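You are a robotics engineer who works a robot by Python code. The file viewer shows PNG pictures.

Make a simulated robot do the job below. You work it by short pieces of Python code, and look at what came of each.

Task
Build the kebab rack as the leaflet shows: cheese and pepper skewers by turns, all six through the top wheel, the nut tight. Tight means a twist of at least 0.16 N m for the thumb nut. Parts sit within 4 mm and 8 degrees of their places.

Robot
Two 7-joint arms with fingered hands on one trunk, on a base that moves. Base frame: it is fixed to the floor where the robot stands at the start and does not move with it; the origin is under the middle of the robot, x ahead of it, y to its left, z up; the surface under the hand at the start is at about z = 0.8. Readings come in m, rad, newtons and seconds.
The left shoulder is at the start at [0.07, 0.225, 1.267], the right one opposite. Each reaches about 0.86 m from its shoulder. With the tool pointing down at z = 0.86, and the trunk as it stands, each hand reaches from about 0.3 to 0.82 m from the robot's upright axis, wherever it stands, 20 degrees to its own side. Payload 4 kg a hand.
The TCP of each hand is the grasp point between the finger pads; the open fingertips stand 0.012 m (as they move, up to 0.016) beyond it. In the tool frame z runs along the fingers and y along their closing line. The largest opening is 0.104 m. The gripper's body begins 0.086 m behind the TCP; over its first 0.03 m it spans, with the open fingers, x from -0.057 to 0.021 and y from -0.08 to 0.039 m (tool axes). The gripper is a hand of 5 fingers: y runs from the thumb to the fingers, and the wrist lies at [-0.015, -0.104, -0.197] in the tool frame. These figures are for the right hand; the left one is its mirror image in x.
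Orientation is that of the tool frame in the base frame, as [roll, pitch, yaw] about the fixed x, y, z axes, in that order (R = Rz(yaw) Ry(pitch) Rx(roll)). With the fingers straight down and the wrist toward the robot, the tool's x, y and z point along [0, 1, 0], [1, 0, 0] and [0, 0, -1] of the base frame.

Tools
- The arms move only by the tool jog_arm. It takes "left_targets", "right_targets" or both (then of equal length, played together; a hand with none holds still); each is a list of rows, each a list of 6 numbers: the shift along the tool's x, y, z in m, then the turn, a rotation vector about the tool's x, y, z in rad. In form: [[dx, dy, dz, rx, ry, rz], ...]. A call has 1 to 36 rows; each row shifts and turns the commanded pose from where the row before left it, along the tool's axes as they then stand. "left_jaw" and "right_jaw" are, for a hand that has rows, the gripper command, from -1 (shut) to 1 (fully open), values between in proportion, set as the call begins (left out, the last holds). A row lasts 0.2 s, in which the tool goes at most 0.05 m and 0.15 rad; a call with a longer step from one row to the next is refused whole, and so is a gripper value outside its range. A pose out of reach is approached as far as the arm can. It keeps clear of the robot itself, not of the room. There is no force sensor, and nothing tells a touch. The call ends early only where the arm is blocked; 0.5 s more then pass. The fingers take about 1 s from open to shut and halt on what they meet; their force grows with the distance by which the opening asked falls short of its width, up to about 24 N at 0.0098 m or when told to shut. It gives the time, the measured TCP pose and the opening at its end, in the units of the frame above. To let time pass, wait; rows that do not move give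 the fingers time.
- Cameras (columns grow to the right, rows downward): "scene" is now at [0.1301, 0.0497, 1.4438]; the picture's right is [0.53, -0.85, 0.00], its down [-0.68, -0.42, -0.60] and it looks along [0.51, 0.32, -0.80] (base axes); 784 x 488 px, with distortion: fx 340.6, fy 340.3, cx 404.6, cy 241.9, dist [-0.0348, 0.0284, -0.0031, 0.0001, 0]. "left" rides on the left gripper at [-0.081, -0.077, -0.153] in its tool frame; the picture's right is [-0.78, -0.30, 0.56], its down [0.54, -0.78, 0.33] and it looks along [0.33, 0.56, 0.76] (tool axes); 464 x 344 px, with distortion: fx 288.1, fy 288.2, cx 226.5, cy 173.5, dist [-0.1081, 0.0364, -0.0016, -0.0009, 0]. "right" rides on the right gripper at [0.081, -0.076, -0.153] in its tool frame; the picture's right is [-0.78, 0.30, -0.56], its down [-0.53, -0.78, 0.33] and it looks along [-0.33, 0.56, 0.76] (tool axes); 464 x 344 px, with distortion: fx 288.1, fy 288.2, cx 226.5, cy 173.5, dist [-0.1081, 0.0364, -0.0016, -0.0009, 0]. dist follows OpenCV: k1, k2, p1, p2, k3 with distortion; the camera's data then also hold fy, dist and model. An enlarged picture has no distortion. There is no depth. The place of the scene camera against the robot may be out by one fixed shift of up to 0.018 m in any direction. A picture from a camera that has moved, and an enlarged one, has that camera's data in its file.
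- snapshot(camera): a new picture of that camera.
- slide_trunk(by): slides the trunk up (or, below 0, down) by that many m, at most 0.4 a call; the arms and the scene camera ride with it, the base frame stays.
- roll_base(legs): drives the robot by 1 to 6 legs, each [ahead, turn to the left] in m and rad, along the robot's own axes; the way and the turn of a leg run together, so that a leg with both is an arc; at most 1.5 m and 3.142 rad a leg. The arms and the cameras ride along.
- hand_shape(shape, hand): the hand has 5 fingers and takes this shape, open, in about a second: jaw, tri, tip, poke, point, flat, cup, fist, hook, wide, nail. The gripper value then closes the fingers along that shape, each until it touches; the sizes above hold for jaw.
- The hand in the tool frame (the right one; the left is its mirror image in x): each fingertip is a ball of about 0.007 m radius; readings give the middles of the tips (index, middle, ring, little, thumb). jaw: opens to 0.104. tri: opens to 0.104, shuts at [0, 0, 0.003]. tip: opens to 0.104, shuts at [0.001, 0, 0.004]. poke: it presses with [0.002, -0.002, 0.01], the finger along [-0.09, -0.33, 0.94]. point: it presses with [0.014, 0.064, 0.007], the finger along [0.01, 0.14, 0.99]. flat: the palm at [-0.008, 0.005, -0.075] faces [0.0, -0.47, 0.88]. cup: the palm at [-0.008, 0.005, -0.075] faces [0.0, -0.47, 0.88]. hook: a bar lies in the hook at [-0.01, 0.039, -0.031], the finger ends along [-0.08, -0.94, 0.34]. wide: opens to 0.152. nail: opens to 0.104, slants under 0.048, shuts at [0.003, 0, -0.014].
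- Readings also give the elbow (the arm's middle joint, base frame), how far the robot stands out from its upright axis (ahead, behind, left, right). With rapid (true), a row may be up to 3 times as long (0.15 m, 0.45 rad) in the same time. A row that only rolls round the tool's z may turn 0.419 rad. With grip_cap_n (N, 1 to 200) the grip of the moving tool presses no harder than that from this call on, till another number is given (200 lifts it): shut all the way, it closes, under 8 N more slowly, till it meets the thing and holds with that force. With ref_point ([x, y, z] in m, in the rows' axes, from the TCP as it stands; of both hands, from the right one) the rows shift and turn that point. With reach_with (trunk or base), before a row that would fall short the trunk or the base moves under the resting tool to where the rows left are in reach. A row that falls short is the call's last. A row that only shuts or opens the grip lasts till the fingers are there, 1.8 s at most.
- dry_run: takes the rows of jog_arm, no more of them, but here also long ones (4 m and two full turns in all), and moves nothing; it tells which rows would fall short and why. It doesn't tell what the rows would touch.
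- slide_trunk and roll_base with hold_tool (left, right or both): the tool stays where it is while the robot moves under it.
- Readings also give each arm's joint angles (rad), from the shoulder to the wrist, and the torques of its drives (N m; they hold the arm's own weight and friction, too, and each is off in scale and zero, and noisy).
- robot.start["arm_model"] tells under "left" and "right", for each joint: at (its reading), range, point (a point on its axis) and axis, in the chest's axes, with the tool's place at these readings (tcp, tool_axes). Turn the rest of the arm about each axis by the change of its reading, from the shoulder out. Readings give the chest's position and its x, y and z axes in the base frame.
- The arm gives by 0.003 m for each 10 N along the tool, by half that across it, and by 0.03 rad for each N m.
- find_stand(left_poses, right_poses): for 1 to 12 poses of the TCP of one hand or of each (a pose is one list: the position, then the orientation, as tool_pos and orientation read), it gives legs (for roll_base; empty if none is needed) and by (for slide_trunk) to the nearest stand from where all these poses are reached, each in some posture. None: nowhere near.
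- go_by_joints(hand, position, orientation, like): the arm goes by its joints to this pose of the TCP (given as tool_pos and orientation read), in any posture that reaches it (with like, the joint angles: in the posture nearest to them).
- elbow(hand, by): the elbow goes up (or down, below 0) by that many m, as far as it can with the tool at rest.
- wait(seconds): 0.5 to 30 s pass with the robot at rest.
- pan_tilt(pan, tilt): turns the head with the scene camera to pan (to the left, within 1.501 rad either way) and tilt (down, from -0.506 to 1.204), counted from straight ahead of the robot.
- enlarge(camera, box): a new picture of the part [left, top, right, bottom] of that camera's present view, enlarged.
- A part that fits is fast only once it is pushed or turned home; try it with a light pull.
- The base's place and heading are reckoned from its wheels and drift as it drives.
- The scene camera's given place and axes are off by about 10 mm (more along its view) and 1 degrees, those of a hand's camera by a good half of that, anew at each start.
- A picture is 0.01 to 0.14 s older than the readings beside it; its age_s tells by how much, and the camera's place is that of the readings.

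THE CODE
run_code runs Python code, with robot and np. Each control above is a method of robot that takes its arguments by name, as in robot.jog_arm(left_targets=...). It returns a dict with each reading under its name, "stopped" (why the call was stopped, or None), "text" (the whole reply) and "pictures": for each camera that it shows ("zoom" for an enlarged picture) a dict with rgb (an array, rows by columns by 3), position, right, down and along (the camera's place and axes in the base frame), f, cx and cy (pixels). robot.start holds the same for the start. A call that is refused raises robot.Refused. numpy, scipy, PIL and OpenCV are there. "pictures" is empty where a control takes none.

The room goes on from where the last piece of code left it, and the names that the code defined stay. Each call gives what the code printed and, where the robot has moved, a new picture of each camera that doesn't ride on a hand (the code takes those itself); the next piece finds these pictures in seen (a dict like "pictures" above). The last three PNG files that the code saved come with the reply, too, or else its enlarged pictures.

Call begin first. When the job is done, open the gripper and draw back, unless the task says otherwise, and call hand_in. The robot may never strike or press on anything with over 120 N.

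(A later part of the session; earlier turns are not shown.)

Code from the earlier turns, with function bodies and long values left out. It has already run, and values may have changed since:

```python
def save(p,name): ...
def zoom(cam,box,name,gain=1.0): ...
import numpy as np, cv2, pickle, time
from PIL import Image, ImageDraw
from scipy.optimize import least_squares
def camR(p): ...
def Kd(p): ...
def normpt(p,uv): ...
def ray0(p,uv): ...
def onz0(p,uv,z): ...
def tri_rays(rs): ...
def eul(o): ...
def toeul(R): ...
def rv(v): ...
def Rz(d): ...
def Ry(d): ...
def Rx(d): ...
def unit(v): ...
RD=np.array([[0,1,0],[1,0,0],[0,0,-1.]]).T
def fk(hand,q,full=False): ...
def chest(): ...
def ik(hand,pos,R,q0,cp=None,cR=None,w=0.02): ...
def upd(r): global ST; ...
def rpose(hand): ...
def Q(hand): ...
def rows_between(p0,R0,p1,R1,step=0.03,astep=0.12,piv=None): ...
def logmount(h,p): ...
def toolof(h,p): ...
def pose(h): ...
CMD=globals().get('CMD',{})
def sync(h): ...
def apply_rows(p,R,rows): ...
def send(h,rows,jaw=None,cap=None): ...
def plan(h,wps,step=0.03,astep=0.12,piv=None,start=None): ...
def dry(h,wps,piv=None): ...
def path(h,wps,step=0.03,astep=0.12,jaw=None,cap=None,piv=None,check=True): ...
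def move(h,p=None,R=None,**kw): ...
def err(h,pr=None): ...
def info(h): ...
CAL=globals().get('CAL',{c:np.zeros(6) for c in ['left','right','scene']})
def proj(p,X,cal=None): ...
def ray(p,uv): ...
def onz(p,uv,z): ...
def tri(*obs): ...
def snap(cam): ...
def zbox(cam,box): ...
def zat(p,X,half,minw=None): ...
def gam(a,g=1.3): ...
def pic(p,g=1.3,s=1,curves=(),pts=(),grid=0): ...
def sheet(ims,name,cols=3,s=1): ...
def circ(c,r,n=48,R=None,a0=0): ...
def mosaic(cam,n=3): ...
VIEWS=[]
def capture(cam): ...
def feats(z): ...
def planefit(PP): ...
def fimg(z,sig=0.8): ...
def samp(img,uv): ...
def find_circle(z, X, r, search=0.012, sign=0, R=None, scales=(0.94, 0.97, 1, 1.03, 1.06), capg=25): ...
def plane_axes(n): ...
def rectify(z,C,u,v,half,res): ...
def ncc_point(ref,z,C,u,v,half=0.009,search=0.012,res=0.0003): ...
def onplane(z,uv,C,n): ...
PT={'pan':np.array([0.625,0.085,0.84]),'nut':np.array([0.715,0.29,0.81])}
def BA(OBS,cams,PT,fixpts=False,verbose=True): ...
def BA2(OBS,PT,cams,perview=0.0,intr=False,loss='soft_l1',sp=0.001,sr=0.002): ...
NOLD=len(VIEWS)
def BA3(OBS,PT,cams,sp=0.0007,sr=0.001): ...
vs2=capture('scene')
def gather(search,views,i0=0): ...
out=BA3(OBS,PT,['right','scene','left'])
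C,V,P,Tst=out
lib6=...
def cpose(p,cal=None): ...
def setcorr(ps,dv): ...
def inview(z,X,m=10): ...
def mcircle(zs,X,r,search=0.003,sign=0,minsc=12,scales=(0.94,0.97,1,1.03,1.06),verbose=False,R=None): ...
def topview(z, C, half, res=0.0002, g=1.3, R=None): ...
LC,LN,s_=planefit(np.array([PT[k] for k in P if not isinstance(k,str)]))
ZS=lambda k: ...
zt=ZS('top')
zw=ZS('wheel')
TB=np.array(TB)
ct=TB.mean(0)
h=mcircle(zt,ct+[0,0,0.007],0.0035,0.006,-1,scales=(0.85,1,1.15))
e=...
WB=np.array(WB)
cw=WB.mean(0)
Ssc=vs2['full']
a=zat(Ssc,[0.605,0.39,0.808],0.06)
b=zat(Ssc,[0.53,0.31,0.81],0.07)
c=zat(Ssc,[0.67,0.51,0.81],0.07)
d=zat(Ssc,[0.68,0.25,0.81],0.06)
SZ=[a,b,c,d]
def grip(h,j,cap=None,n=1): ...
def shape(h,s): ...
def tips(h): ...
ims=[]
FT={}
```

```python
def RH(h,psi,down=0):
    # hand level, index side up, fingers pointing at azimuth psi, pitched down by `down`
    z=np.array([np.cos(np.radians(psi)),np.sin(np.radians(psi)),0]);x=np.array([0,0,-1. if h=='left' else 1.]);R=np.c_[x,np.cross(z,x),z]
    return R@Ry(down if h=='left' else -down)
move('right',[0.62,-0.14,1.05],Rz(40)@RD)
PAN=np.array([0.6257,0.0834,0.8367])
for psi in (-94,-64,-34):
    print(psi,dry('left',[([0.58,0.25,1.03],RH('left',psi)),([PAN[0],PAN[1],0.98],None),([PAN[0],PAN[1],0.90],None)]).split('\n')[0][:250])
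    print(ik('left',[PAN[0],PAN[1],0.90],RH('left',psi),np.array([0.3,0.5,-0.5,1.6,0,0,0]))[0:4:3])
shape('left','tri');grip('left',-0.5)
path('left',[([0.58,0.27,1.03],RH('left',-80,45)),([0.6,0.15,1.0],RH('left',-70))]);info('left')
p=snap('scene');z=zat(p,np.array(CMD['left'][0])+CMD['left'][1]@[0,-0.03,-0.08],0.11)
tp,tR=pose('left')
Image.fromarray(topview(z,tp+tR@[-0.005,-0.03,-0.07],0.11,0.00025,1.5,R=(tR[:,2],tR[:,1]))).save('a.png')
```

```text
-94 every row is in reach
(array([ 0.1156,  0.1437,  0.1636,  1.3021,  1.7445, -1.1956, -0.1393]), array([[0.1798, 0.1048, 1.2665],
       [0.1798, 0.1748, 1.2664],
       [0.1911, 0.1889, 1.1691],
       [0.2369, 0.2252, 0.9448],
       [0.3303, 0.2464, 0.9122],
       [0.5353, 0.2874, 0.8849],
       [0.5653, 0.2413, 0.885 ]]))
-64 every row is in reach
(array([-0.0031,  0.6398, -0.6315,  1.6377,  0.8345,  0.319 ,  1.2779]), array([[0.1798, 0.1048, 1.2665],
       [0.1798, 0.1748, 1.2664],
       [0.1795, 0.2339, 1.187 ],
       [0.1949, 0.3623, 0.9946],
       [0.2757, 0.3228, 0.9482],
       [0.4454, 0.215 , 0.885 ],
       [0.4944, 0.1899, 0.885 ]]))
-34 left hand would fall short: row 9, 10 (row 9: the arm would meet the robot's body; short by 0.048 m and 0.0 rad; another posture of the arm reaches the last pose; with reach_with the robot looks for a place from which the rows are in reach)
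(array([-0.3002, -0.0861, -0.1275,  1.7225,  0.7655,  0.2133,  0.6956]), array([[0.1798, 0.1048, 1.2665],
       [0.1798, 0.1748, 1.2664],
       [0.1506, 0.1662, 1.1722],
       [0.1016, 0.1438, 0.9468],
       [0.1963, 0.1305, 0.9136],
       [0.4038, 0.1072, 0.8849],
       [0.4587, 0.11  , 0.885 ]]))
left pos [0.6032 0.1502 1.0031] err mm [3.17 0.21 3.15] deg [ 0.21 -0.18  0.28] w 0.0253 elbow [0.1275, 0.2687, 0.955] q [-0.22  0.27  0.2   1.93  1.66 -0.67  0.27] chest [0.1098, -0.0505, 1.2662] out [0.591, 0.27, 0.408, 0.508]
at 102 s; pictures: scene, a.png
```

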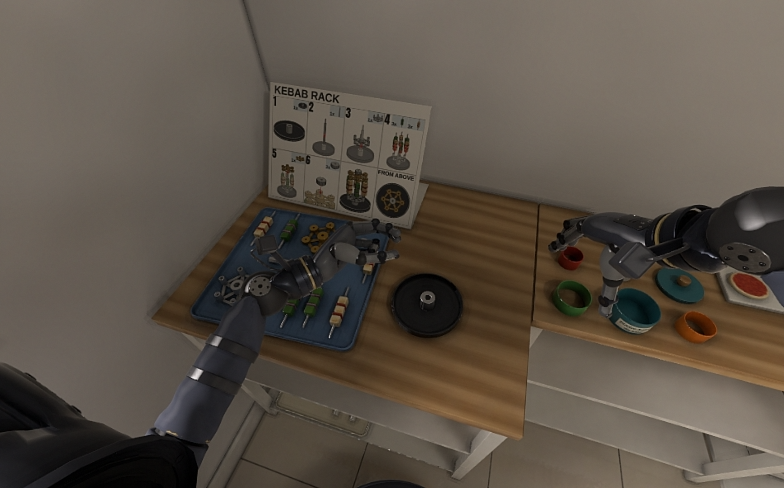

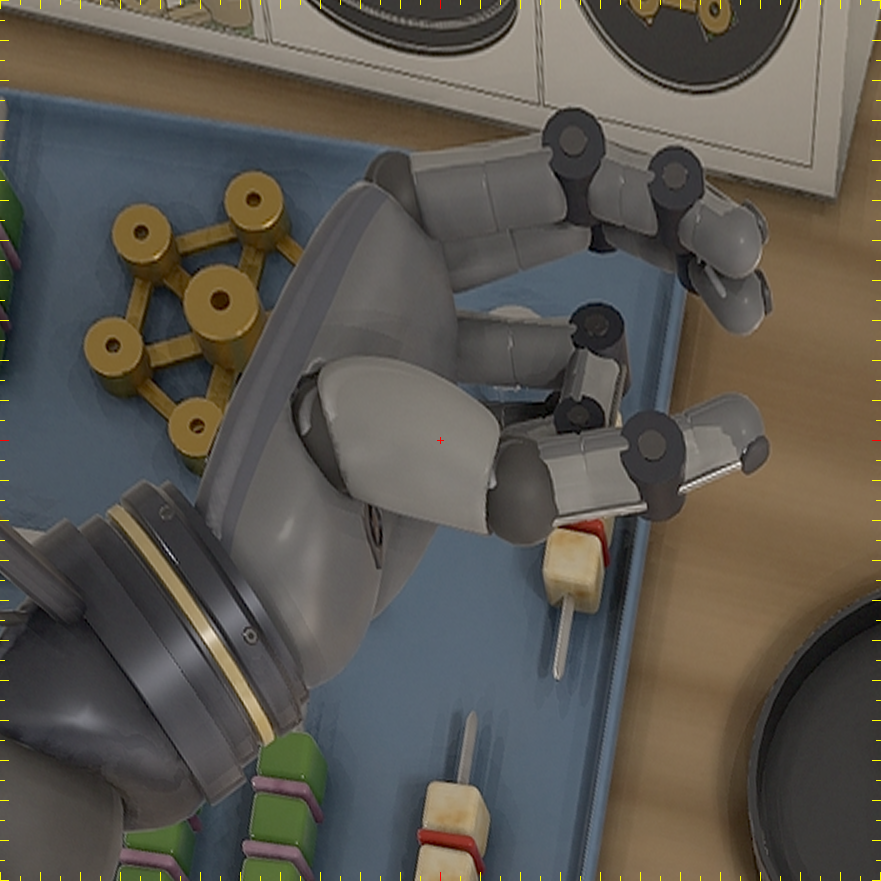

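```python
lib7=r'''
def e_hex(o,ap,z0,z1,n=14,a0=0,sil=False):
    r=ap/np.cos(np.pi/6);P=[];T=[];Vv=[];zs=np.linspace(z0,z1,n)
    for k in range(6):
        a=np.radians(a0+60*k);v=np.array([r*np.cos(a),r*np.sin(a),0])
        f=[(o-v)[:2]@[np.cos(a+s*np.pi/6),np.sin(a+s*np.pi/6)]/np.linalg.norm((o-v)[:2]) for s in (-1,1)]
        vis=(max(f)>0.05) and (min(f)<0 if sil else True)
        for z in zs: P.append(v+[0,0,z]);T.append([0,0,1.]);Vv.append(vis)
    return np.array(P),np.array(T),np.array(Vv)
def e_cyl(o,r,z0,z1,n=8,c=(0,0),r1=None):
    d=unit([o[0]-c[0],o[1]-c[1]]);s=np.array([-d[1],d[0]]);zs=np.linspace(z0,z1,n);rs=np.linspace(r,r if r1 is None else r1,n)
    P=np.array([[c[0]+g*rr*s[0],c[1]+g*rr*s[1],z] for g in (-1,1) for z,rr in zip(zs,rs)])
    return P,np.tile([0,0,1.],(len(P),1)),np.ones(len(P),bool)
def e_circ(o,r,z,n=24,c=(0,0),side=0,lim=0.1):
    t=np.linspace(0,2*np.pi,n,endpoint=False);N=np.c_[np.cos(t),np.sin(t),0*t];P=N*r+[c[0],c[1],z]
    f=N[:,:2]@unit([o[0]-c[0],o[1]-c[1]])
    return P,np.c_[-np.sin(t),np.cos(t),0*t],np.ones(n,bool) if side==0 else f*side>lim
def e_poly(o,ap,z,m=6,n=5,a0=0,side=0,c=(0,0),frac=0.7):
    P=[];T=[];Vv=[];L=ap*np.tan(np.pi/m)
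    for k in range(m):
        a=np.radians(a0)+(k+0.5)*2*np.pi/m;N=np.array([np.cos(a),np.sin(a),0]);t=np.array([-N[1],N[0],0])
        f=N[:2]@unit([o[0]-c[0],o[1]-c[1]])
        for s in np.linspace(-frac,frac,n): P.append(N*ap+t*L*s+[c[0],c[1],z]);T.append(t);Vv.append(side==0 or f*side>0.1)
    return np.array(P),np.array(T),np.array(Vv)
def cat(*es): return tuple(np.concatenate([e[i] for e in es]) for i in range(3))
def edgefit(model,t0,R0,zs,d0=(),free=(1,1,1,1,1,1),ws=(0.002,0.001,0.0005,0.0004),mask=None,prior=(0.01,0.2),gmin=1.5,verbose=True):
    t0=np.array(t0,float);d0=np.array(d0,float);fr=np.r_[np.array(free,bool),np.ones(len(d0),bool)];x=np.zeros(6+len(d0))
    def pts(x,z):
        t=t0+R0@x[:3];R=R0@rv(x[3:6]);o=R.T@(cpose(z)[0]-t)
        P,T,Vv=model(o,*(d0+x[6:]));return P@R.T+t,T@R.T,Vv,P
    for w in ws:
        M=[]
        for z in zs:
            P,T,Vv,Pl=pts(x,z);uv=proj(z,P);tt=proj(z,P+T*2e-4)-uv;tn=np.linalg.norm(tt,axis=1)+1e-12;N=np.c_[tt[:,1],-tt[:,0]]/tn[:,None]
            o,Rc=cpose(z);sc=z['f']/((P-o)@Rc[:,2]);H,W=z['rgb'].shape[:2]
            ok=Vv&(uv[:,0]>4)&(uv[:,0]<W-5)&(uv[:,1]>4)&(uv[:,1]<H-5)
            if mask is not None: ok&=mask(z,P,Pl)
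            idx=np.where(ok)[0]
            if len(idx)==0: continue
            wp=max(w*np.median(sc[idx]),1.5);s=np.arange(-wp-1,wp+1.01,0.25)
            L=uv[idx,None,:]+N[idx,None,:]*s[None,:,None];im=fimg(z,0.7);Td=(tt/tn[:,None])[idx,None,:];g=0
            for a in (-1.5,0,1.5): g=g+samp(im,L+Td*a+N[idx,None,:]*0.6)-samp(im,L+Td*a-N[idx,None,:]*0.6)
            g=np.linalg.norm(g,axis=2)/3/np.sqrt(3)
            pk=np.zeros_like(g);pk[:,1:-1]=g[:,1:-1]*((g[:,1:-1]>=g[:,:-2])&(g[:,1:-1]>=g[:,2:]))
            j=(np.sqrt(pk)*np.exp(-0.5*(s/wp/0.8)**2)).argmax(1);gb=pk[np.arange(len(idx)),j];k=gb>gmin
            M.append((z,idx[k],uv[idx[k]]+N[idx[k]]*s[j[k]][:,None],N[idx[k]],np.minimum(gb[k]/8,1)**0.5,sc[idx[k]]))
        def res(y,raw=False):
            xx=x.copy();xx[fr]=y;out=[]
            for z,idx,m,N,wt,sc in M:
                out.append(np.sum((proj(z,pts(xx,z)[0][idx]).reshape(-1,2)-m)*N,1)/sc*1000*(1 if raw else wt))
            if raw: return out
            return np.concatenate(out+[xx[:3]/prior[0]*0.1,xx[3:6]/prior[1]*0.1,xx[6:]/0.003*0.1])
        sol=least_squares(res,x[fr],loss='cauchy',f_scale=max(w*1000*0.25,0.1),x_scale=np.r_[[1e-3]*3,[1e-2]*3,[1e-3]*len(d0)][fr],max_nfev=25)
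        x[fr]=sol.x
    rr=res(x[fr],True)
    if verbose: print('edgefit',[(m[0]['cam'],len(r),int((np.abs(r)<0.2).sum()),float(np.round(np.median(np.abs(r)),2)) if len(r) else 0) for m,r in zip(M,rr)])
    return t0+R0@x[:3],R0@rv(x[3:6]),d0+x[6:]
def overlay(z,items,g=1.4,s=1):
    a=pic(z,g,s);cols=[(255,0,0),(0,255,0),(0,200,255),(255,255,0)]
    for i,(model,t,R,*d) in enumerate(items):
        P,T,Vv=model(R.T@(cpose(z)[0]-t),*d);uv=(proj(z,P[Vv]@R.T+t)+0.5)*s-0.5
        for q in uv:
            if np.abs(q).max()<5000: cv2.circle(a,(int(q[0]*16),int(q[1]*16)),14,cols[i%4],-1,cv2.LINE_AA,4)
    return a
def frame(zax,xhint):
    z=unit(zax);x=unit(np.array(xhint,float)-z*(np.array(xhint,float)@z));return np.c_[x,np.cross(z,x),z]
def m_shaft(o,ap=0.006,L=0.141,rt=0.003):
    return cat(e_hex(o,ap,0.005,L-0.005,24),e_cyl(o,rt,L+0.005,L+0.025,8))
def m_panhub(o,ap=0.00635): return cat(e_circ(o,0.015,0,36),e_poly(o,ap,0))
def register(ps,z,X,r,sign=1,search=0.003,minsc=15):
    # shift the pictures ps (one camera place) so that the circle at X is where z shows it
    for p in ps: p.pop('_pose',None)
    uv,sc,s=find_circle(z,X,r,search,sign,scales=(1,))
    if sc<minsc: print('register: weak',z['cam'],sc); return None
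    o,v=ray(z,uv);D=np.array(X)-o;d=D-v*(D@v);setcorr(ps,np.r_[d,0,0,0]);return d
def goto(h,p,R,n=1,tol=0.0007,**kw):
    sync(h);move(h,p,R,**kw)
    for i in range(n):
        e=err(h)
        if np.linalg.norm(e[0])<tol*1000 and np.linalg.norm(e[1])<0.25: break
        p,R=CMD[h];sync(h);move(h,p,R,check=False)
'''
open('lib7.py','w').write(lib7); exec(lib7)
t,R,d=edgefit(m_panhub,PAN,Rz(-3.8),ZS('pan'),[0.00635],free=(1,1,1,0,0,1),ws=(0.0006,0.0004,0.0003),verbose=False);print(t,np.degrees(toeul(R)),d);PANR=R
A0=np.array([0.5868,0.4733,0.808]);sd=unit([0.0337,-0.1665,0])
SG=A0+sd*0.108;Rg=Rz(11.4)@RD
path('left',[([0.58,0.27,1.03],RH('left',-80,45)),([SG[0],SG[1],0.98],Rg)]);grip('left',-0.3)
goto('left',[SG[0],SG[1],0.88],Rg);info('left')
p=snap('left');zl=[zat(p,A0+sd*s,0.03) for s in (0.03,0.1,0.15)]
Rs=frame(sd,np.cross(sd,[0,0,1]))
ts,Rs,d=edgefit(m_shaft,A0,Rs,[SZ[0]]+zl,[0.006,0.141,0.003],free=(1,1,0,1,1,1));print(ts,Rs,d)
sheet([p]+[overlay(z,[(m_shaft,ts,Rs,*d)]) for z in zl],'a.png',2);Image.fromarray(overlay(SZ[0],[(m_shaft,ts,Rs,*d)])).save('b.png')
```

```text
[0.6257 0.0834 0.8367] [ 0.      0.     -4.0029] [0.0063]
left pos [0.608  0.3679 0.8814] err mm [-0.22  0.5   1.44] deg [ 0.07  0.04 -0.3 ] w 0.0343 elbow [0.2048, 0.4517, 1.0883] q [ 0.03  1.01 -0.21  1.85  0.62 -1.03  0.64] chest [0.1096, -0.0508, 1.2662] out [0.591, 0.27, 0.579, 0.508]
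edgefit [('scene', 88, 77, 0.02), ('left', 14, 7, 0.19), ('left', 52, 44, 0.04), ('left', 42, 37, 0.06)]
[0.5881 0.4736 0.8059] [[-0.98    0.011   0.1987]
 [-0.1987  0.0013 -0.9801]
 [-0.011  -0.9999  0.0009]] [0.0061 0.141  0.0027]
at 108 s; pictures: scene, a.png, b.png
```

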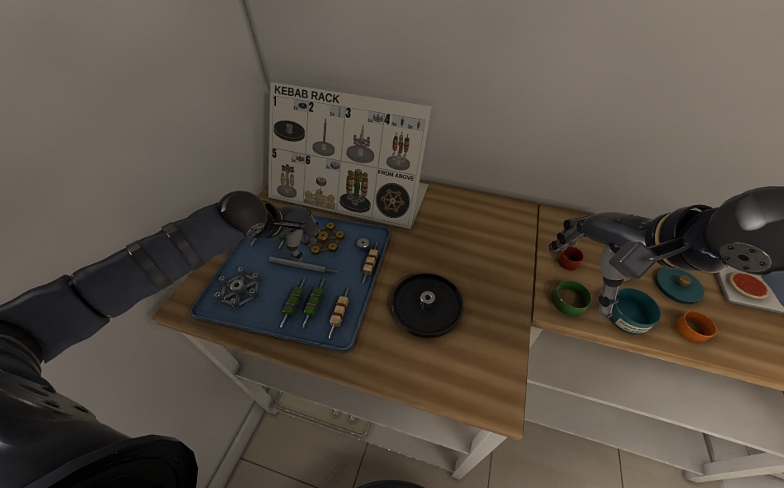

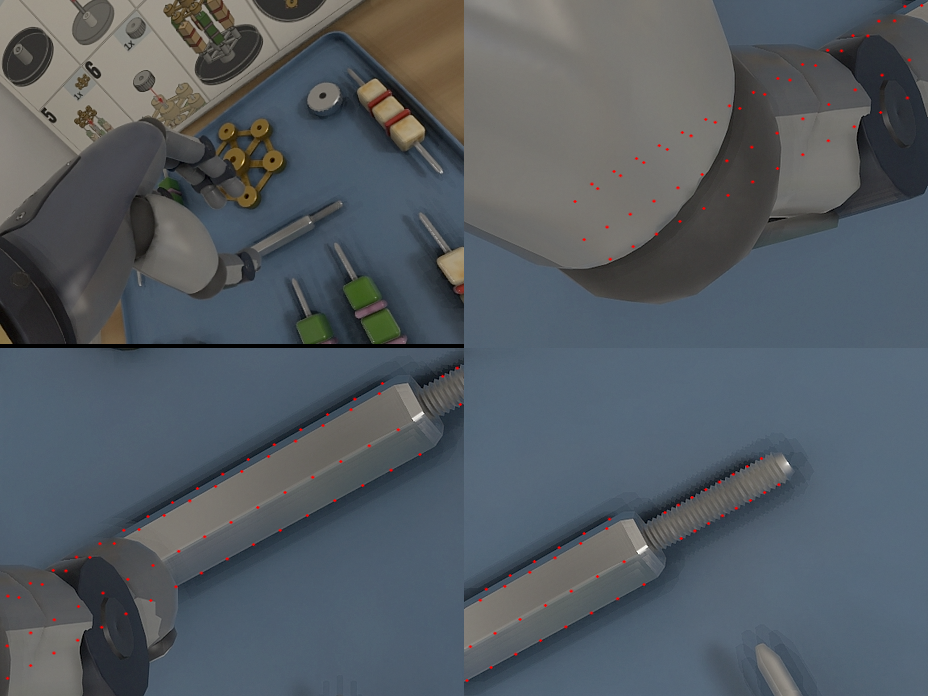

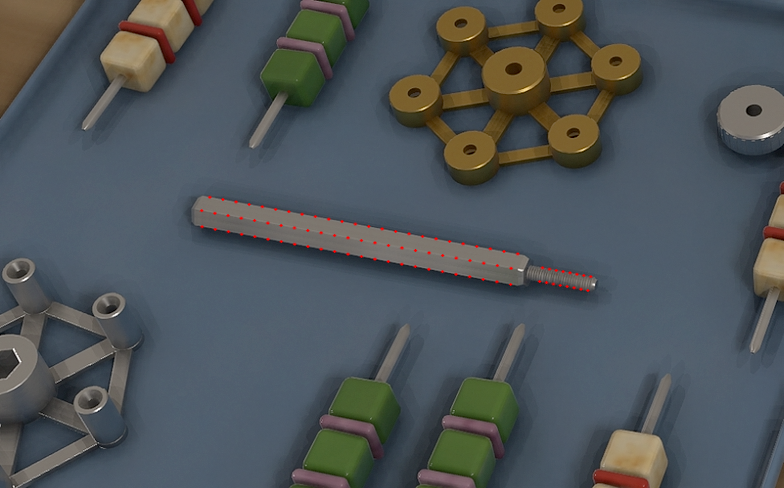

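```python
zz=[z for z in ZS('top')+ZS('wheel') if inview(z,A0+sd*0.1) or inview(z,A0+sd*0.03)]+[SZ[0]]
ts,Rs,d=edgefit(m_shaft,ts,Rs,zz,[0.006,0.141,0.003],free=(1,1,0,1,1,1),ws=(0.002,0.001,0.0006,0.0004));print(ts,Rs,d)
# skewer pins
def m_pins(o,r=0.0022): return cat(e_cyl(o,r,-0.056,-0.036,8),e_cyl(o,r,0.036,0.056,8))
def tv2w(C,px,res=0.00025,c=360): return np.array(C)+[(c-px[1])*res,(c-px[0])*res,0]
SK={}
for k,(C,a,b) in {'g1':([0.53,0.30,0.812],(937-721,682),(837-721,188)),'g2':([0.53,0.30,0.812],(1104-721,609),(998-721,116)),'c1':([0.53,0.30,0.812],(1348-721,599),(1248-721,103)),'c3':([0.67,0.51,0.812],(243,639),(159,143)),'g3':([0.67,0.51,0.812],(519,558),(419,65)),'c2':([0.68,0.25,0.812],(1145-721,620),(1044-721,126))}.items():
    a=tv2w(C,a);b=tv2w(C,b);c=(a+b)/2;R=frame(b-a,[0,0,1])
    zz=[z for v in VIEWS for kk,z in v['z'].items() if (inview(z,a) or inview(z,b)) and kk in('top','nut','wheel')]+[z for z in SZ if inview(z,c)]
    t,R,d=edgefit(m_pins,c,R,zz,[0.0022],free=(1,1,0,1,1,0),ws=(0.001,0.0006,0.0004),verbose=False);SK[k]=(t,R);print(k,len(zz),t,R[:,2],np.degrees(np.arctan2(R[1,2],R[0,2])).round(1),d,np.linalg.norm(a-b))
z1=zat(p,SK['g2'][0]+SK['g2'][1][:,2]*0.05,0.02);z2=zat(p,SK['c2'][0]-SK['c2'][1][:,2]*0.05,0.02);z3=zat(p,SK['c2'][0]+SK['c2'][1][:,2]*0.05,0.02);z4=zat(p,A0+sd*0.155,0.015)
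sheet([topview(z1,SK['g2'][0]+SK['g2'][1][:,2]*0.05,0.022,0.0001),topview(z2,SK['c2'][0]-SK['c2'][1][:,2]*0.05,0.022,0.0001),topview(z3,SK['c2'][0]+SK['c2'][1][:,2]*0.05,0.022,0.0001),topview(z4,ts+Rs[:,2]*0.155,0.022,0.0001)],'a.png',2)
```

```text
edgefit [('right', 65, 65, 0.09), ('right', 47, 42, 0.08), ('right', 50, 47, 0.09), ('scene', 110, 60, 0.11), ('left', 31, 29, 0.1), ('right', 72, 52, 0.09), ('right', 47, 46, 0.09), ('right', 44, 43, 0.09), ('scene', 88, 85, 0.09), ('scene', 69, 37, 0.11), ('left', 15, 12, 0.13), ('right', 30, 23, 0.12), ('scene', 39, 34, 0.11), ('scene', 88, 77, 0.1)]
[0.5864 0.4732 0.8087] [[-0.9797  0.0249  0.1987]
 [-0.1986  0.0047 -0.9801]
 [-0.0253 -0.9997  0.0003]] [0.0061 0.141  0.0028]
g1 7 [0.5114 0.3479 0.813 ] [0.9801 0.1986 0.0009] 11.5 [0.002] 0.12600496021982632
g2 5 [0.5292 0.3081 0.8106] [0.9796 0.1973 0.0392] 11.4 [0.002] 0.12606669861624833
c1 2 [0.532  0.2469 0.8088] [0.9451 0.0896 0.3141] 5.4 [0.0019] 0.12649505919204912
c3 8 [0.6625 0.5485 0.8133] [ 0.9866  0.1634 -0.0013] 9.4 [0.002] 0.12576565508913792
g3 17 [0.6822 0.4824 0.8127] [0.9802 0.1978 0.0001] 11.4 [0.002] 0.12575993996499837
c2 24 [0.6768 0.2466 0.8127] [ 0.9801  0.1983 -0.0012] 11.4 [0.002] 0.12605479959128893
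at 108 s; pictures: a.png
```

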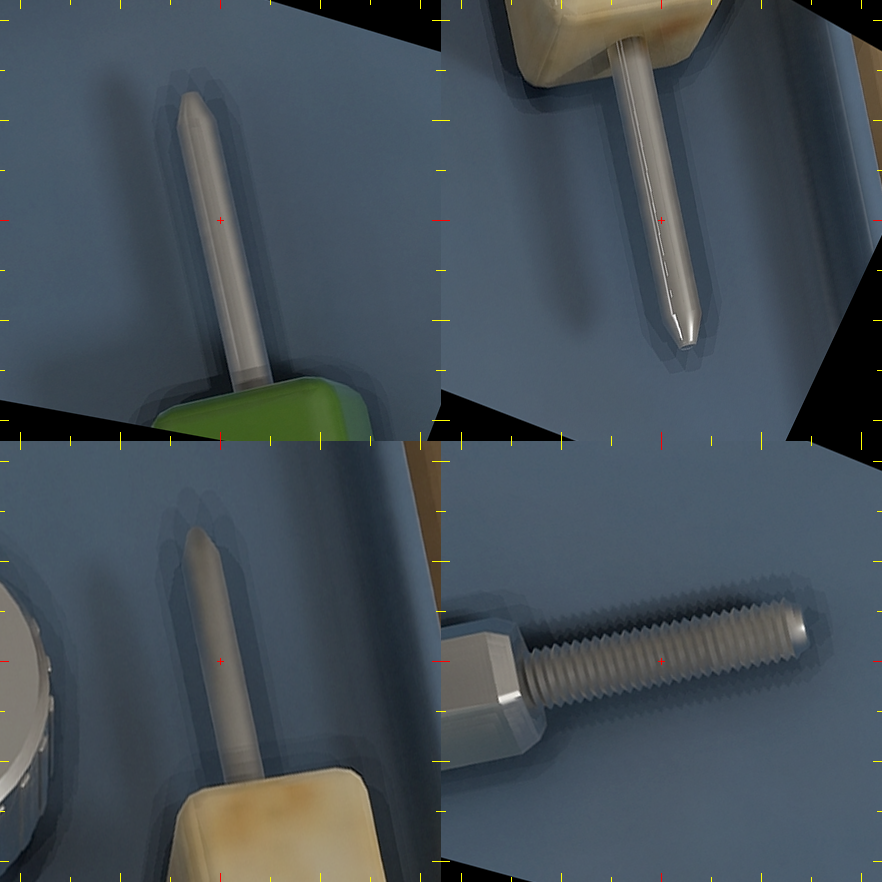

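```python
FLOOR=0.8026
for k,xy in {'c1':None,'g2':None}.items(): pass
SH_t,SH_R=ts.copy(),Rs.copy();sd=unit([0.1987,-0.9801,0])
SG=ts+sd*0.106
LM={'nut':(PT['nut'],0.0033,-1,0.02),'pan':(PAN,0.015,1,0.025),'tb0':(TB[0],0.0026,-1,0.02),'tb4':(TB[4],0.0026,-1,0.02),'tb5':(TB[5],0.0026,-1,0.02)}
def regview(p,keys=None,extra=(),sp=0.0008,sr=0.001,verbose=True):
    p.pop('_pose',None);ob=[]
    for k in (LM if keys is None else keys):
        X,r,sg,half=LM[k];z=zat(p,X,half)
        if z is None: continue
        uv,sc,s=find_circle(z,X,r,0.003,sg,scales=(1,))
        if sc>20 and abs(s-1)<0.12: ob.append((z,uv,X,k))
    def res(dv):
        out=[dv[:3]/sp,dv[3:]/sr]
        for z,uv,X,k in ob:
            setcorr([z],dv);out.append((proj(z,X)-uv)/z['f']/0.00015)
        return np.concatenate(out)
    s=least_squares(res,np.zeros(6),x_scale=1e-3,loss='soft_l1',f_scale=3);dv=s.x;p['dv']=dv;setcorr([p]+list(extra),dv)
    if verbose: print('reg',p['cam'],[o[3] for o in ob],(dv*1000).round(2),'cost %.1f'%s.cost)
    return dv
def zr(p,X,half):
    z=zat(p,X,half)
    if z is not None and 'dv' in p: setcorr([z],p['dv'])
    return z
def tpose(h,p):
    tp,tR=toolof(h,p)
    if 'dv' not in p: return tp,tR
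    dv=p['dv'];o=np.array(p['position']);Rd=rv(dv[3:]);return o+dv[:3]+Rd@(tp-o),Rd@tR
grip('left',-0.45)
goto('left',[SG[0],SG[1],0.83],Rg);info('left')
p=snap('left');regview(p,['nut','tb4','tb5','tb0']);tp,tR=tpose('left',p);print(tp,SG,tips('left'))
z=zr(p,tp,0.04)
def ball(c,r,z):
    o,_=cpose(z);return circ(c,r,24,frame(c-o,[0.3,0.5,0.8]))
sheet([pic(z,curves=[ball(tp+tR@t_,0.007,z) for t_ in tips('left')[[0,1,4]]]),pic(p)],'a.png',2,1.5)
```

```text
left pos [0.6081 0.3689 0.8294] err mm [ 0.62 -0.48 -0.6 ] deg [-0.06  0.07  0.13] w 0.0278 elbow [0.1988, 0.4354, 1.065] q [ 0.02  0.93 -0.26  1.74  0.54 -0.93  0.62] chest [0.1098, -0.0508, 1.2662] out [0.591, 0.27, 0.563, 0.508]
reg left ['nut', 'tb4', 'tb5', 'tb0'] [-0.75  0.3   0.18  0.03  0.33  1.64] cost 2.4
[0.6071 0.3693 0.8296] [0.6075 0.3693 0.8087] [[-0.009   0.0211  0.0038]
 [ 0.0097  0.0209  0.0038]
 [ 0.0257 -0.0067 -0.0555]
 [ 0.0356 -0.0079 -0.0605]
 [-0.0001 -0.022   0.0038]]
at 111 s; pictures: scene, a.png
```

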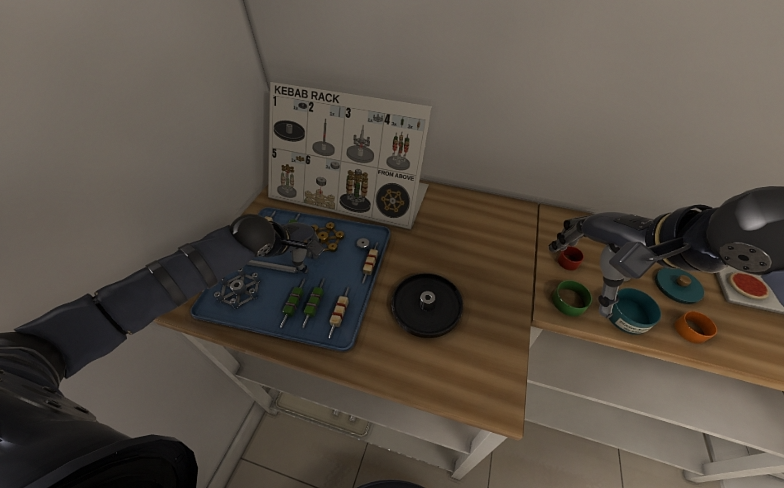

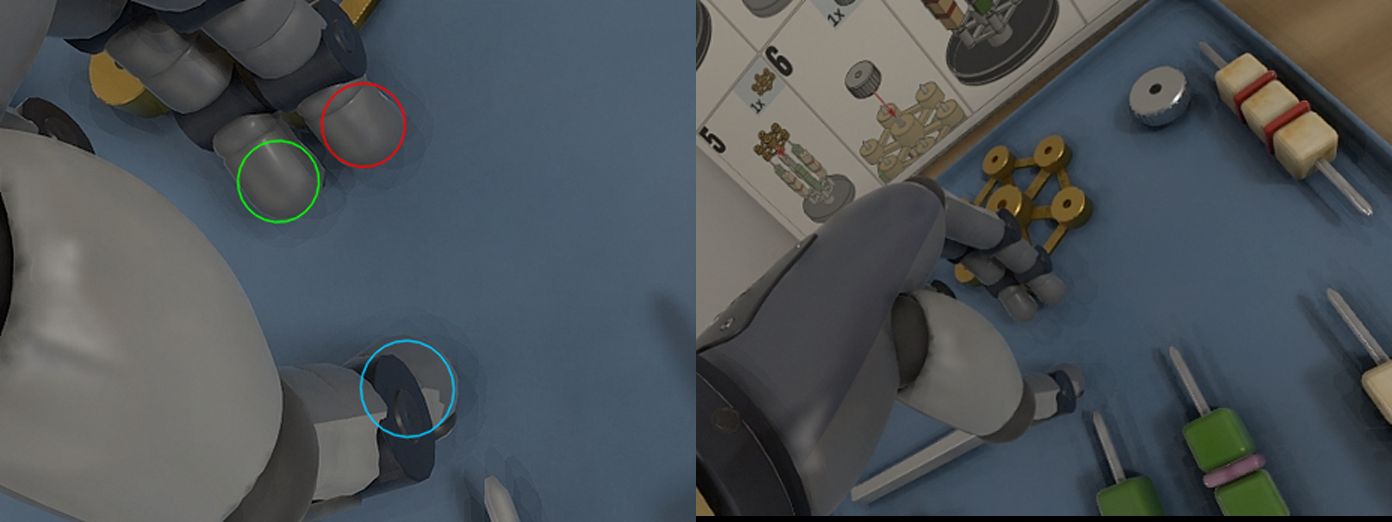

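```python
s=snap('scene');regview(s,['nut','pan','tb0','tb5'])
z=zr(s,[0.58,0.42,0.81],0.09)
Image.fromarray(overlay(z,[(m_shaft,SH_t,SH_R)])).save('a.png')
z2=zr(p,onz(p,(150,305),0.809),0.04)
sheet([overlay(p,[(m_shaft,SH_t,SH_R)]),z2],'b.png',2,1.5)
print(onz(p,(107,329),0.809),onz(p,(180,292),0.809),SH_t)
print(ST['text'])
```

```text
reg scene ['nut', 'pan', 'tb0', 'tb5'] [ 0.14 -0.14 -0.06 -0.2  -0.07 -0.06] cost 0.7
[0.5553 0.5331 0.809 ] [0.5745 0.4391 0.809 ] [0.5864 0.4732 0.8087]
time_s: 110.7
left_tool_pos: [0.6067, 0.3685, 0.8294]
left_orientation: [-3.139, 0.001, 1.773]
left_width: 0.0278
left_shape: tri
left_fingertips: [[-0.009, 0.0211, 0.0038], [0.0097, 0.0209, 0.0038], [0.0257, -0.0067, -0.0555], [0.0356, -0.0079, -0.0605], [-0.0001, -0.022, 0.0038]]
left_joint angles: [0.016, 0.93, -0.255, 1.742, 0.539, -0.934, 0.623]
left_joint torques: [7.87, 10.39, 6.17, 4.01, -0.26, 0.49, 0.06]
left_elbow: [0.1988, 0.4354, 1.065]
right_tool_pos: [0.6199, -0.1395, 1.0502]
right_orientation: [-3.139, 0.0, 2.266]
right_width: 0.104
right_shape: jaw
right_fingertips: [[0.0057, 0.0589, 0.0039], [-0.0111, 0.0585, 0.0038], [-0.0277, 0.0592, 0.0018], [-0.0432, 0.0554, -0.0193], [-0.0001, -0.0597, 0.0021]]
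right_joint angles: [1.108, 0.735, -1.068, 2.021, 1.044, -1.295, 0.468]
right_joint torques: [14.46, 1.46, 6.16, 0.49, -0.38, 0.62, -0.06]
right_elbow: [0.4162, -0.4825, 1.16]
left joints allow a turn about the tool's z of: [3.142, -3.491]
trunk travel left (down, up): [-0.761, 0.179]
robot x, y, heading: [0.1116, -0.0488, 0.006]
stands out: [0.591, 0.27, 0.563, 0.508]
chest position: [0.1098, -0.0508, 1.2662]
chest axes: [[1.0, 0.0011, -0.0001], [-0.0011, 1.0, -0.0001], [0.0001, 0.0001, 1.0]]
head pan, tilt: [0.398, 0.852]
at 111 s; pictures: a.png, b.png
```

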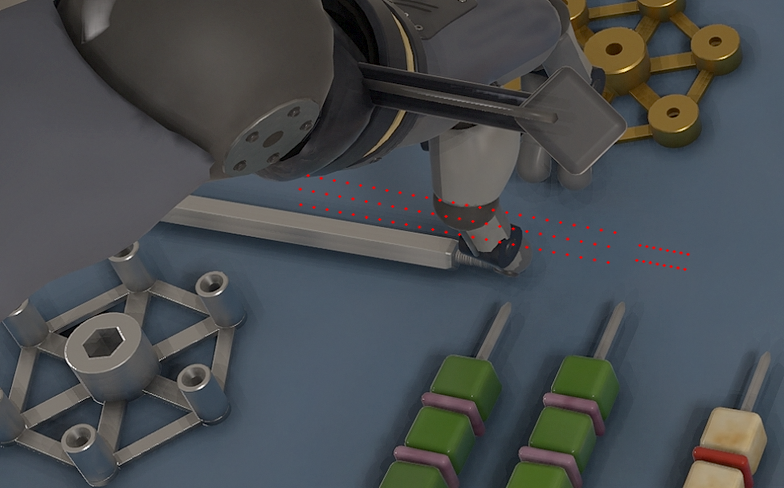

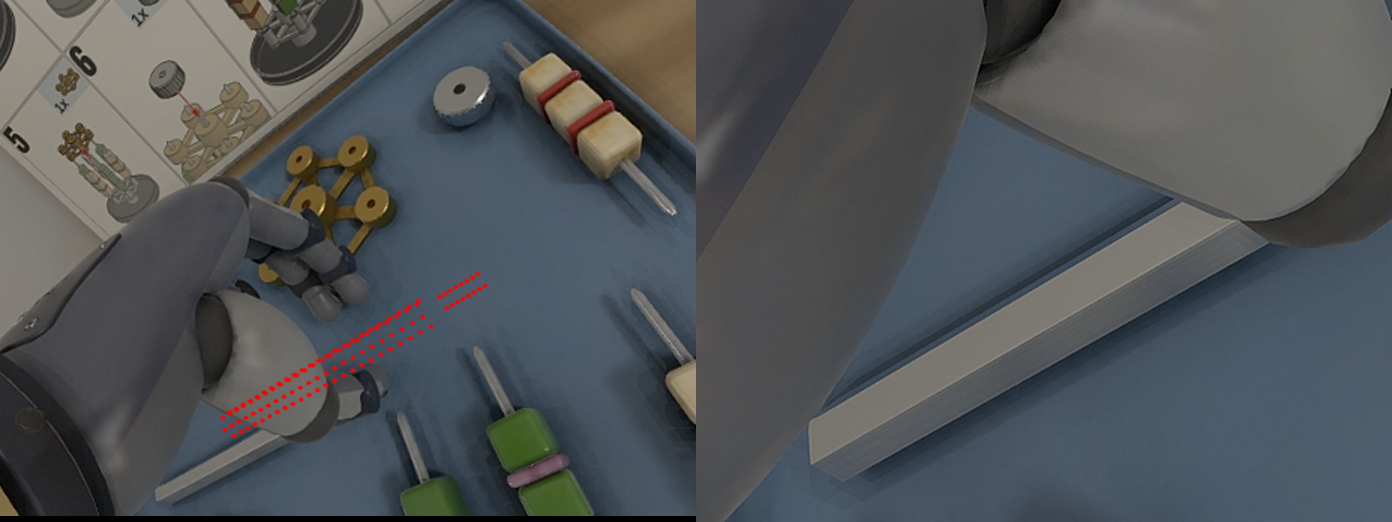

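```python
move('left',[SG[0],SG[1],0.88],Rg,step=0.015)
move('left',[0.56,0.30,0.93],Rz(40)@RD@Ry(-10))
s=snap('scene');regview(s,['nut','pan','tb0','tb5'])
p=snap('left');regview(p,['nut','tb4','tb5','tb0'])
t1=np.array([0.5553,0.5331,0.8087])
zs=[zr(s,t1+sd*0.085,0.06)]
ts,Rs,d=edgefit(m_shaft,t1,SH_R,zs,free=(1,0,0,0,1,0),ws=(0.003,0.002,0.001,0.0005));print(ts,Rs)
z=zr(s,[0.6,0.39,0.81],0.17)
its=[(m_shaft,ts,Rs)]+[(m_pins,*SK[k]) for k in ['g1','g3','c3','c2']]+[(lambda o:cat(*[e_circ(o,0.006,0,12,c=w[:2]-cw[:2]) for w in WB]),cw,np.eye(3))]
Image.fromarray(overlay(z,its)).save('a.png')
Image.fromarray(topview(zs[0],ts+sd*0.085,0.09,0.00025)).save('b.png')
```

```text
reg scene ['nut', 'pan', 'tb0', 'tb5'] [ 0.08 -0.23 -0.02 -0.21 -0.06 -0.09] cost 0.7
reg left ['nut', 'tb4', 'tb5', 'tb0'] [ 0.33  0.04  0.33  0.71 -0.62 -0.14] cost 1.3
edgefit [('scene', 76, 52, 0.12)]
[0.5538 0.5328 0.8087] [[-0.9751  0.0249  0.2202]
 [-0.2201  0.0047 -0.9755]
 [-0.0253 -0.9997  0.0009]]
at 113 s; pictures: scene, a.png, b.png
```

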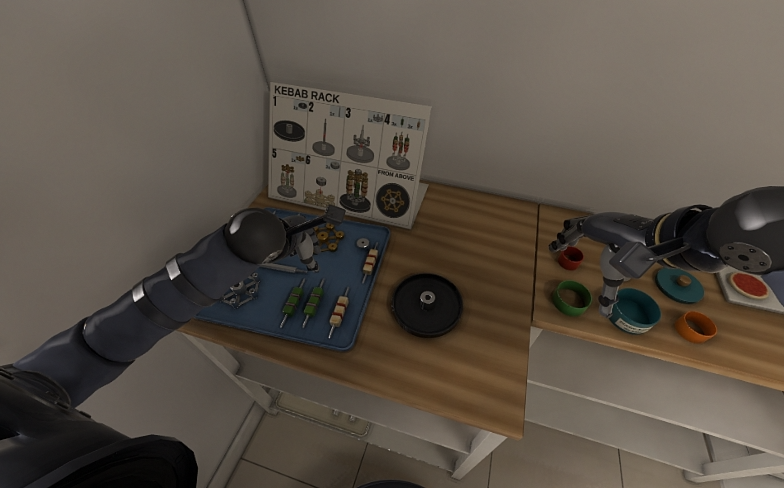

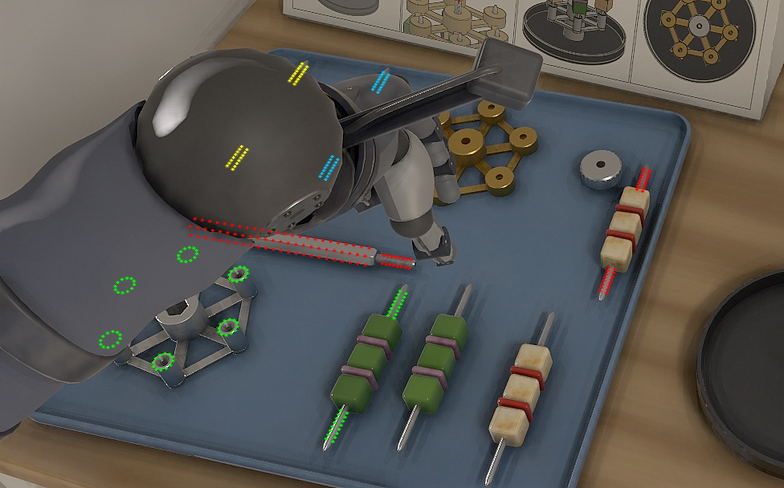

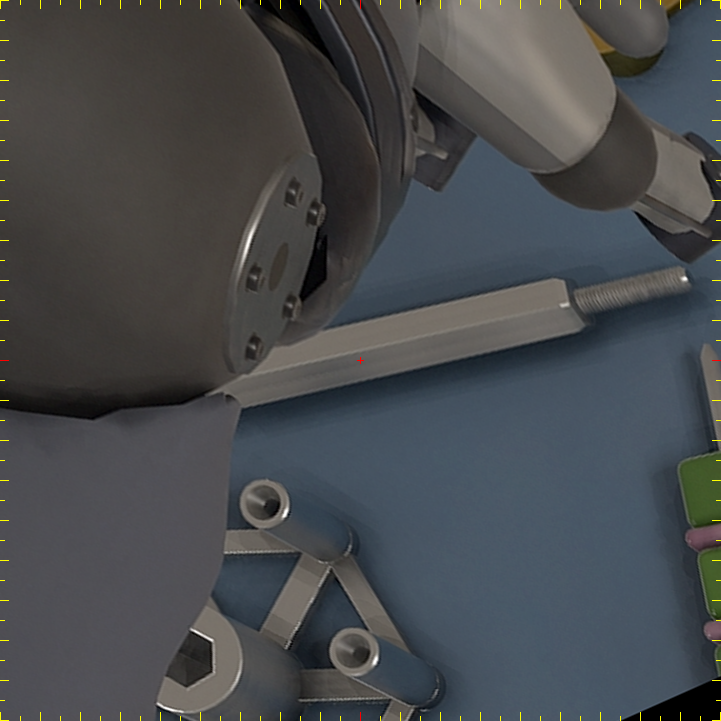

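```python
SH_t,SH_R=ts.copy(),Rs.copy();sd=unit([Rs[0,2],Rs[1,2],0]);SG=ts+sd*0.106
Rg=Rz(np.degrees(np.arctan2(sd[1],sd[0]))+90)@RD
sync('left');path('left',[([SG[0],SG[1],0.90],Rg)])
goto('left',[SG[0],SG[1],0.83],Rg,step=0.015);info('left')
p=snap('left');regview(p,['nut','tb4','tb5','tb0']);tp,tR=tpose('left',p);print(tp,SG)
z=zr(p,tp,0.05)
sheet([overlay(z,[(m_shaft,SH_t,SH_R)]),overlay(p,[(m_shaft,SH_t,SH_R)])],'a.png',2,1.5)
```

```text
left pos [0.5769 0.4308 0.8302] err mm [-0.18  1.42  0.15] deg [-0.04 -0.04  0.29] w 0.0278 elbow [0.1713, 0.4539, 1.0913] q [-0.17  1.02 -0.09  1.71  0.67 -0.82  0.55] chest [0.1098, -0.0508, 1.2658] out [0.591, 0.27, 0.577, 0.508]
reg left ['tb4', 'tb5', 'tb0'] [ 0.35 -0.55  0.51  0.12 -0.12 -0.13] cost 0.9
[0.5773 0.4303 0.8307] [0.5771 0.4294 0.8087]
at 117 s; pictures: scene, a.png
```

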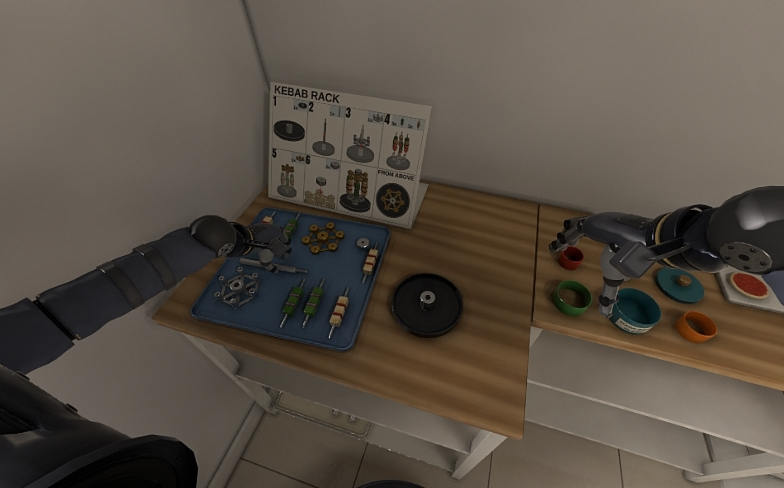

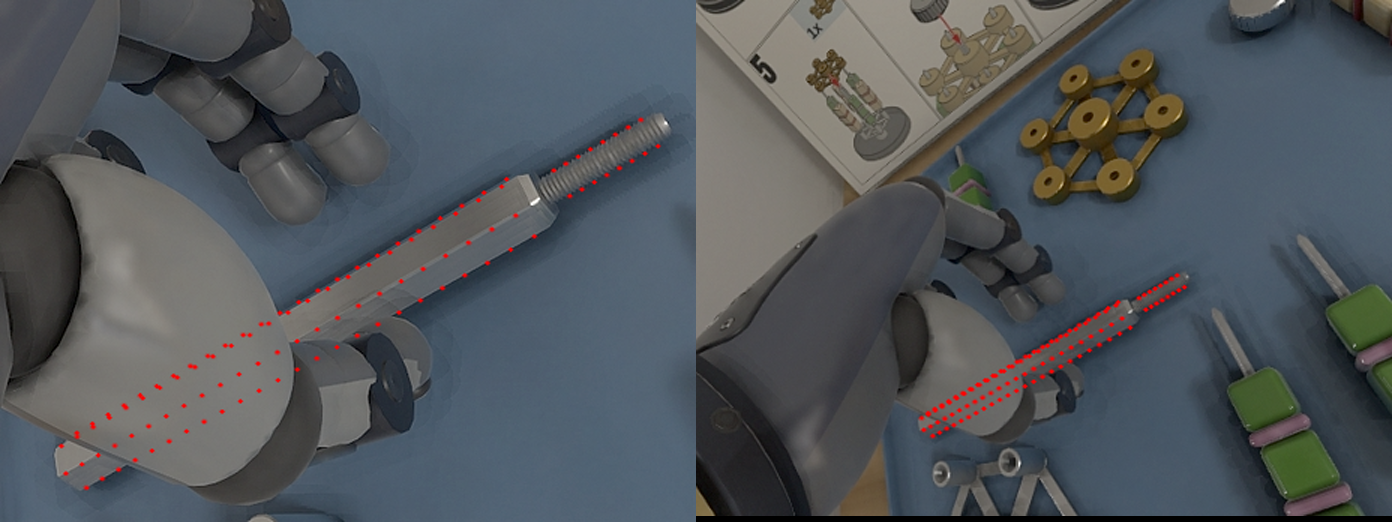

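```python
def rel(h,d=(0,0,0),R=None,**kw):
    p,R0=CMD[h];kw.setdefault('check',False)
    return move(h,p+np.array(d,float),R0 if R is None else R@R0,**kw)
sync('left');rel('left',[SG[0]-tp[0],SG[1]-tp[1],0.8140-tp[2]],step=0.005);info('left')
p=snap('left');regview(p,['tb4','tb5','tb0']);print(tpose('left',p)[0],ST['left_joint torques'])
grip('left',-1,cap=200);info('left');print(tips('left'))
p1=snap('left');regview(p1,['tb4','tb5','tb0']);z1=zr(p1,tpose('left',p1)[0],0.05)
rel('left',[0,0,0.024],step=0.006);info('left');print(tips('left'))
p2=snap('left');z2=zr(p2,tpose('left',p2)[0],0.05)
sheet([overlay(z1,[(m_shaft,SH_t,SH_R)]),z2],'a.png',2,1.5)
```

```text
left pos [0.5773 0.4305 0.8166] err mm [0.53 0.58 3.13] deg [ 0.08 -0.21  0.08] w 0.0281 elbow [0.169, 0.4529, 1.0845] q [-0.16  0.99 -0.11  1.67  0.65 -0.79  0.53] chest [0.1101, -0.0517, 1.266] out [0.591, 0.27, 0.571, 0.509]
reg left ['tb5', 'tb0'] [ 0.1  -1.   -1.54 -0.49  0.48 -0.36] cost 2.8
[0.5773 0.4294 0.815 ] [5.45, 10.57, 5.37, 2.95, -0.26, 0.41, 0.02]
left pos [0.5777 0.4296 0.8164] err mm [ 0.92 -0.29  2.92] deg [-0.06 -0.03 -0.02] w 0.0132 elbow [0.169, 0.4492, 1.0833] q [-0.16  0.99 -0.11  1.67  0.65 -0.79  0.53] chest [0.1099, -0.0518, 1.266] out [0.591, 0.27, 0.571, 0.509]
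[[-0.0096  0.013   0.0045]
 [ 0.0097  0.0126  0.004 ]
 [ 0.0257 -0.0067 -0.0555]
 [ 0.0356 -0.0079 -0.0605]
 [ 0.0001 -0.0177  0.003 ]]
reg left ['tb0'] [-0.44 -0.45 -0.8  -0.18  0.37 -0.11] cost 0.9
left pos [0.5783 0.4298 0.8381] err mm [ 1.54 -0.1   0.65] deg [-0.03 -0.12  0.1 ] w 0.0 elbow [0.169, 0.4593, 1.0954] q [-0.18  1.03 -0.08  1.73  0.68 -0.83  0.55] chest [0.111, -0.0504, 1.2651] out [0.591, 0.27, 0.58, 0.508]
[[-0.0089  0.0028  0.0038]
 [ 0.0093  0.0028  0.0038]
 [ 0.0257 -0.0067 -0.0555]
 [ 0.036  -0.009  -0.0616]
 [ 0.0003 -0.0053  0.0026]]
at 121 s; pictures: scene, a.png
```

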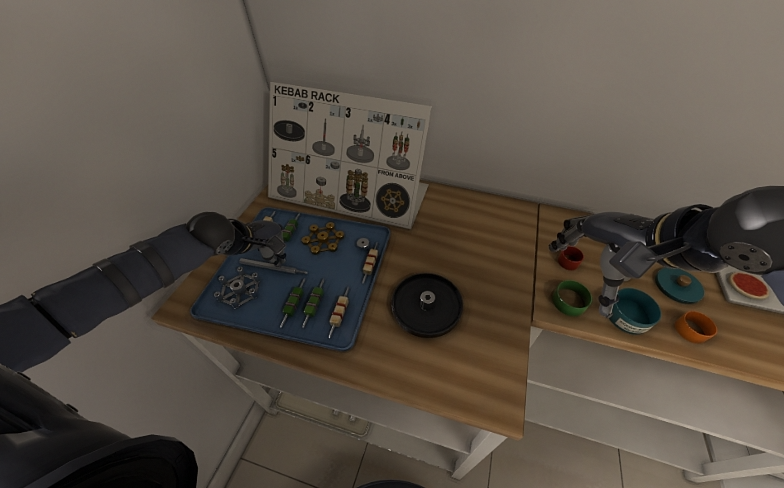

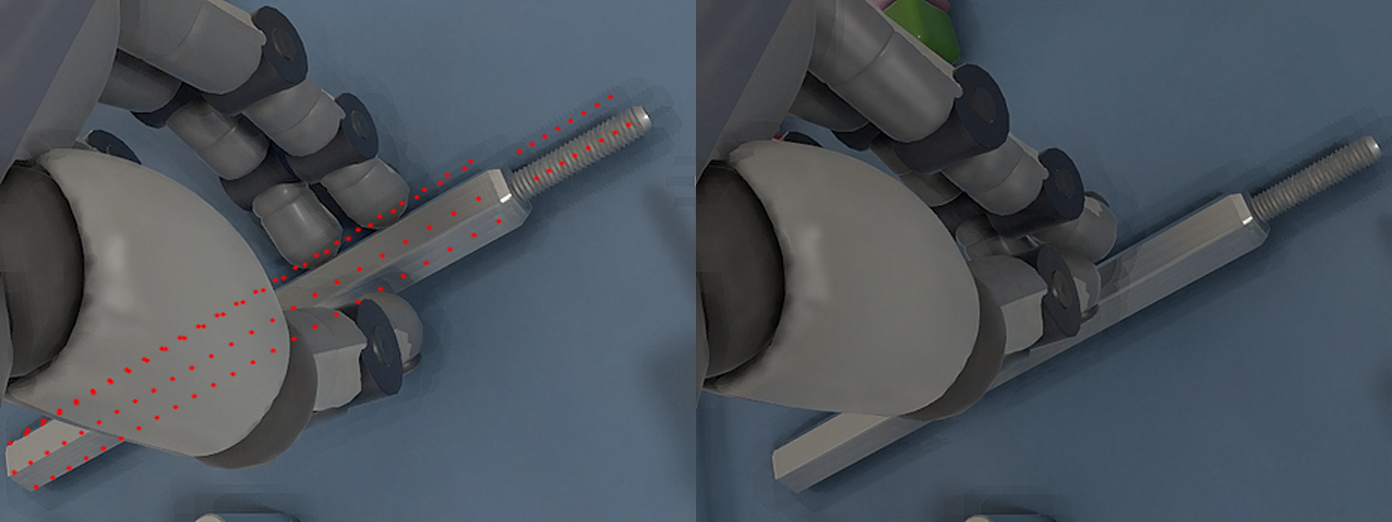

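```python
def jac(h):
    tp,tR,P,A=fk(h,Q(h),True);return np.cross(A,tp-P),A   # rows: joints
def dF(h,tau0,dirs=((0,0,1),)):
    Jv,Jw=jac(h);dt=np.array(ST[h+'_joint torques'])-tau0;w=1/np.array([0.3,0.3,0.2,0.2,0.08,0.08,0.05])
    return np.linalg.lstsq(-(Jv@np.array(dirs,float).T)*w[:,None],dt*w,rcond=None)[0]
def TAU(h): return np.array(ST[h+'_joint torques'])
rel('left',[0,0,0.03],step=0.015);shape('left','nail');grip('left',-0.5);sync('left')
s=snap('scene');regview(s,['nut','pan','tb0','tb5'])
zs=[zr(s,SH_t+sd*0.085,0.06)]
ts,Rs,d=edgefit(m_shaft,SH_t+[-0.002,0,0],SH_R,zs,free=(1,0,0,0,1,0),ws=(0.003,0.002,0.001,0.0005));print(ts,Rs)
SH_t,SH_R=ts.copy(),Rs.copy();sd=unit([Rs[0,2],Rs[1,2],0]);SG=ts+sd*0.082
Rg=Rz(np.degrees(np.arctan2(sd[1],sd[0]))+90)@RD
T=tips('left');mid=(T[0]+T[4])/2;print(T,ST['left_width'])
tgt=SG-Rg@mid
goto('left',[tgt[0],tgt[1],0.82],Rg,step=0.015);info('left')
p=snap('left');regview(p,['tb4','tb5','tb0']);tp,tR=tpose('left',p);print(tp,tgt)
z=zr(p,tp+tR@mid,0.035)
sheet([overlay(z,[(m_shaft,SH_t,SH_R)]),overlay(p,[(m_shaft,SH_t,SH_R)])],'a.png',2,1.5)
```

```text
reg scene ['nut', 'pan', 'tb0', 'tb5'] [ 0.16 -0.16 -0.09 -0.29 -0.04 -0.01] cost 0.7
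edgefit [('scene', 86, 68, 0.09)]
[0.5533 0.5331 0.8087] [[-0.9777  0.0249  0.2084]
 [-0.2084  0.0047 -0.978 ]
 [-0.0253 -0.9997  0.0006]]
[[-0.0014  0.0178 -0.0144]
 [ 0.0095 -0.0043 -0.0485]
 [ 0.0246 -0.0069 -0.0562]
 [ 0.0358 -0.0084 -0.0633]
 [-0.0024 -0.0201 -0.0148]] 0.0247
left pos [0.5719 0.4567 0.8204] err mm [0.71 1.62 0.45] deg [ 0.31  0.13 -0.57] w 0.0264 elbow [0.1674, 0.4629, 1.1023] q [-0.19  1.06 -0.1   1.63  0.76 -0.72  0.46] chest [0.1104, -0.0511, 1.2667] out [0.591, 0.27, 0.581, 0.508]
reg left ['tb5', 'tb0'] [-0.32 -1.27 -0.4  -0.45  0.28 -0.22] cost 1.6
[0.5715 0.4553 0.82  ] [0.5712 0.455  0.7941]
at 126 s; pictures: scene, a.png
```

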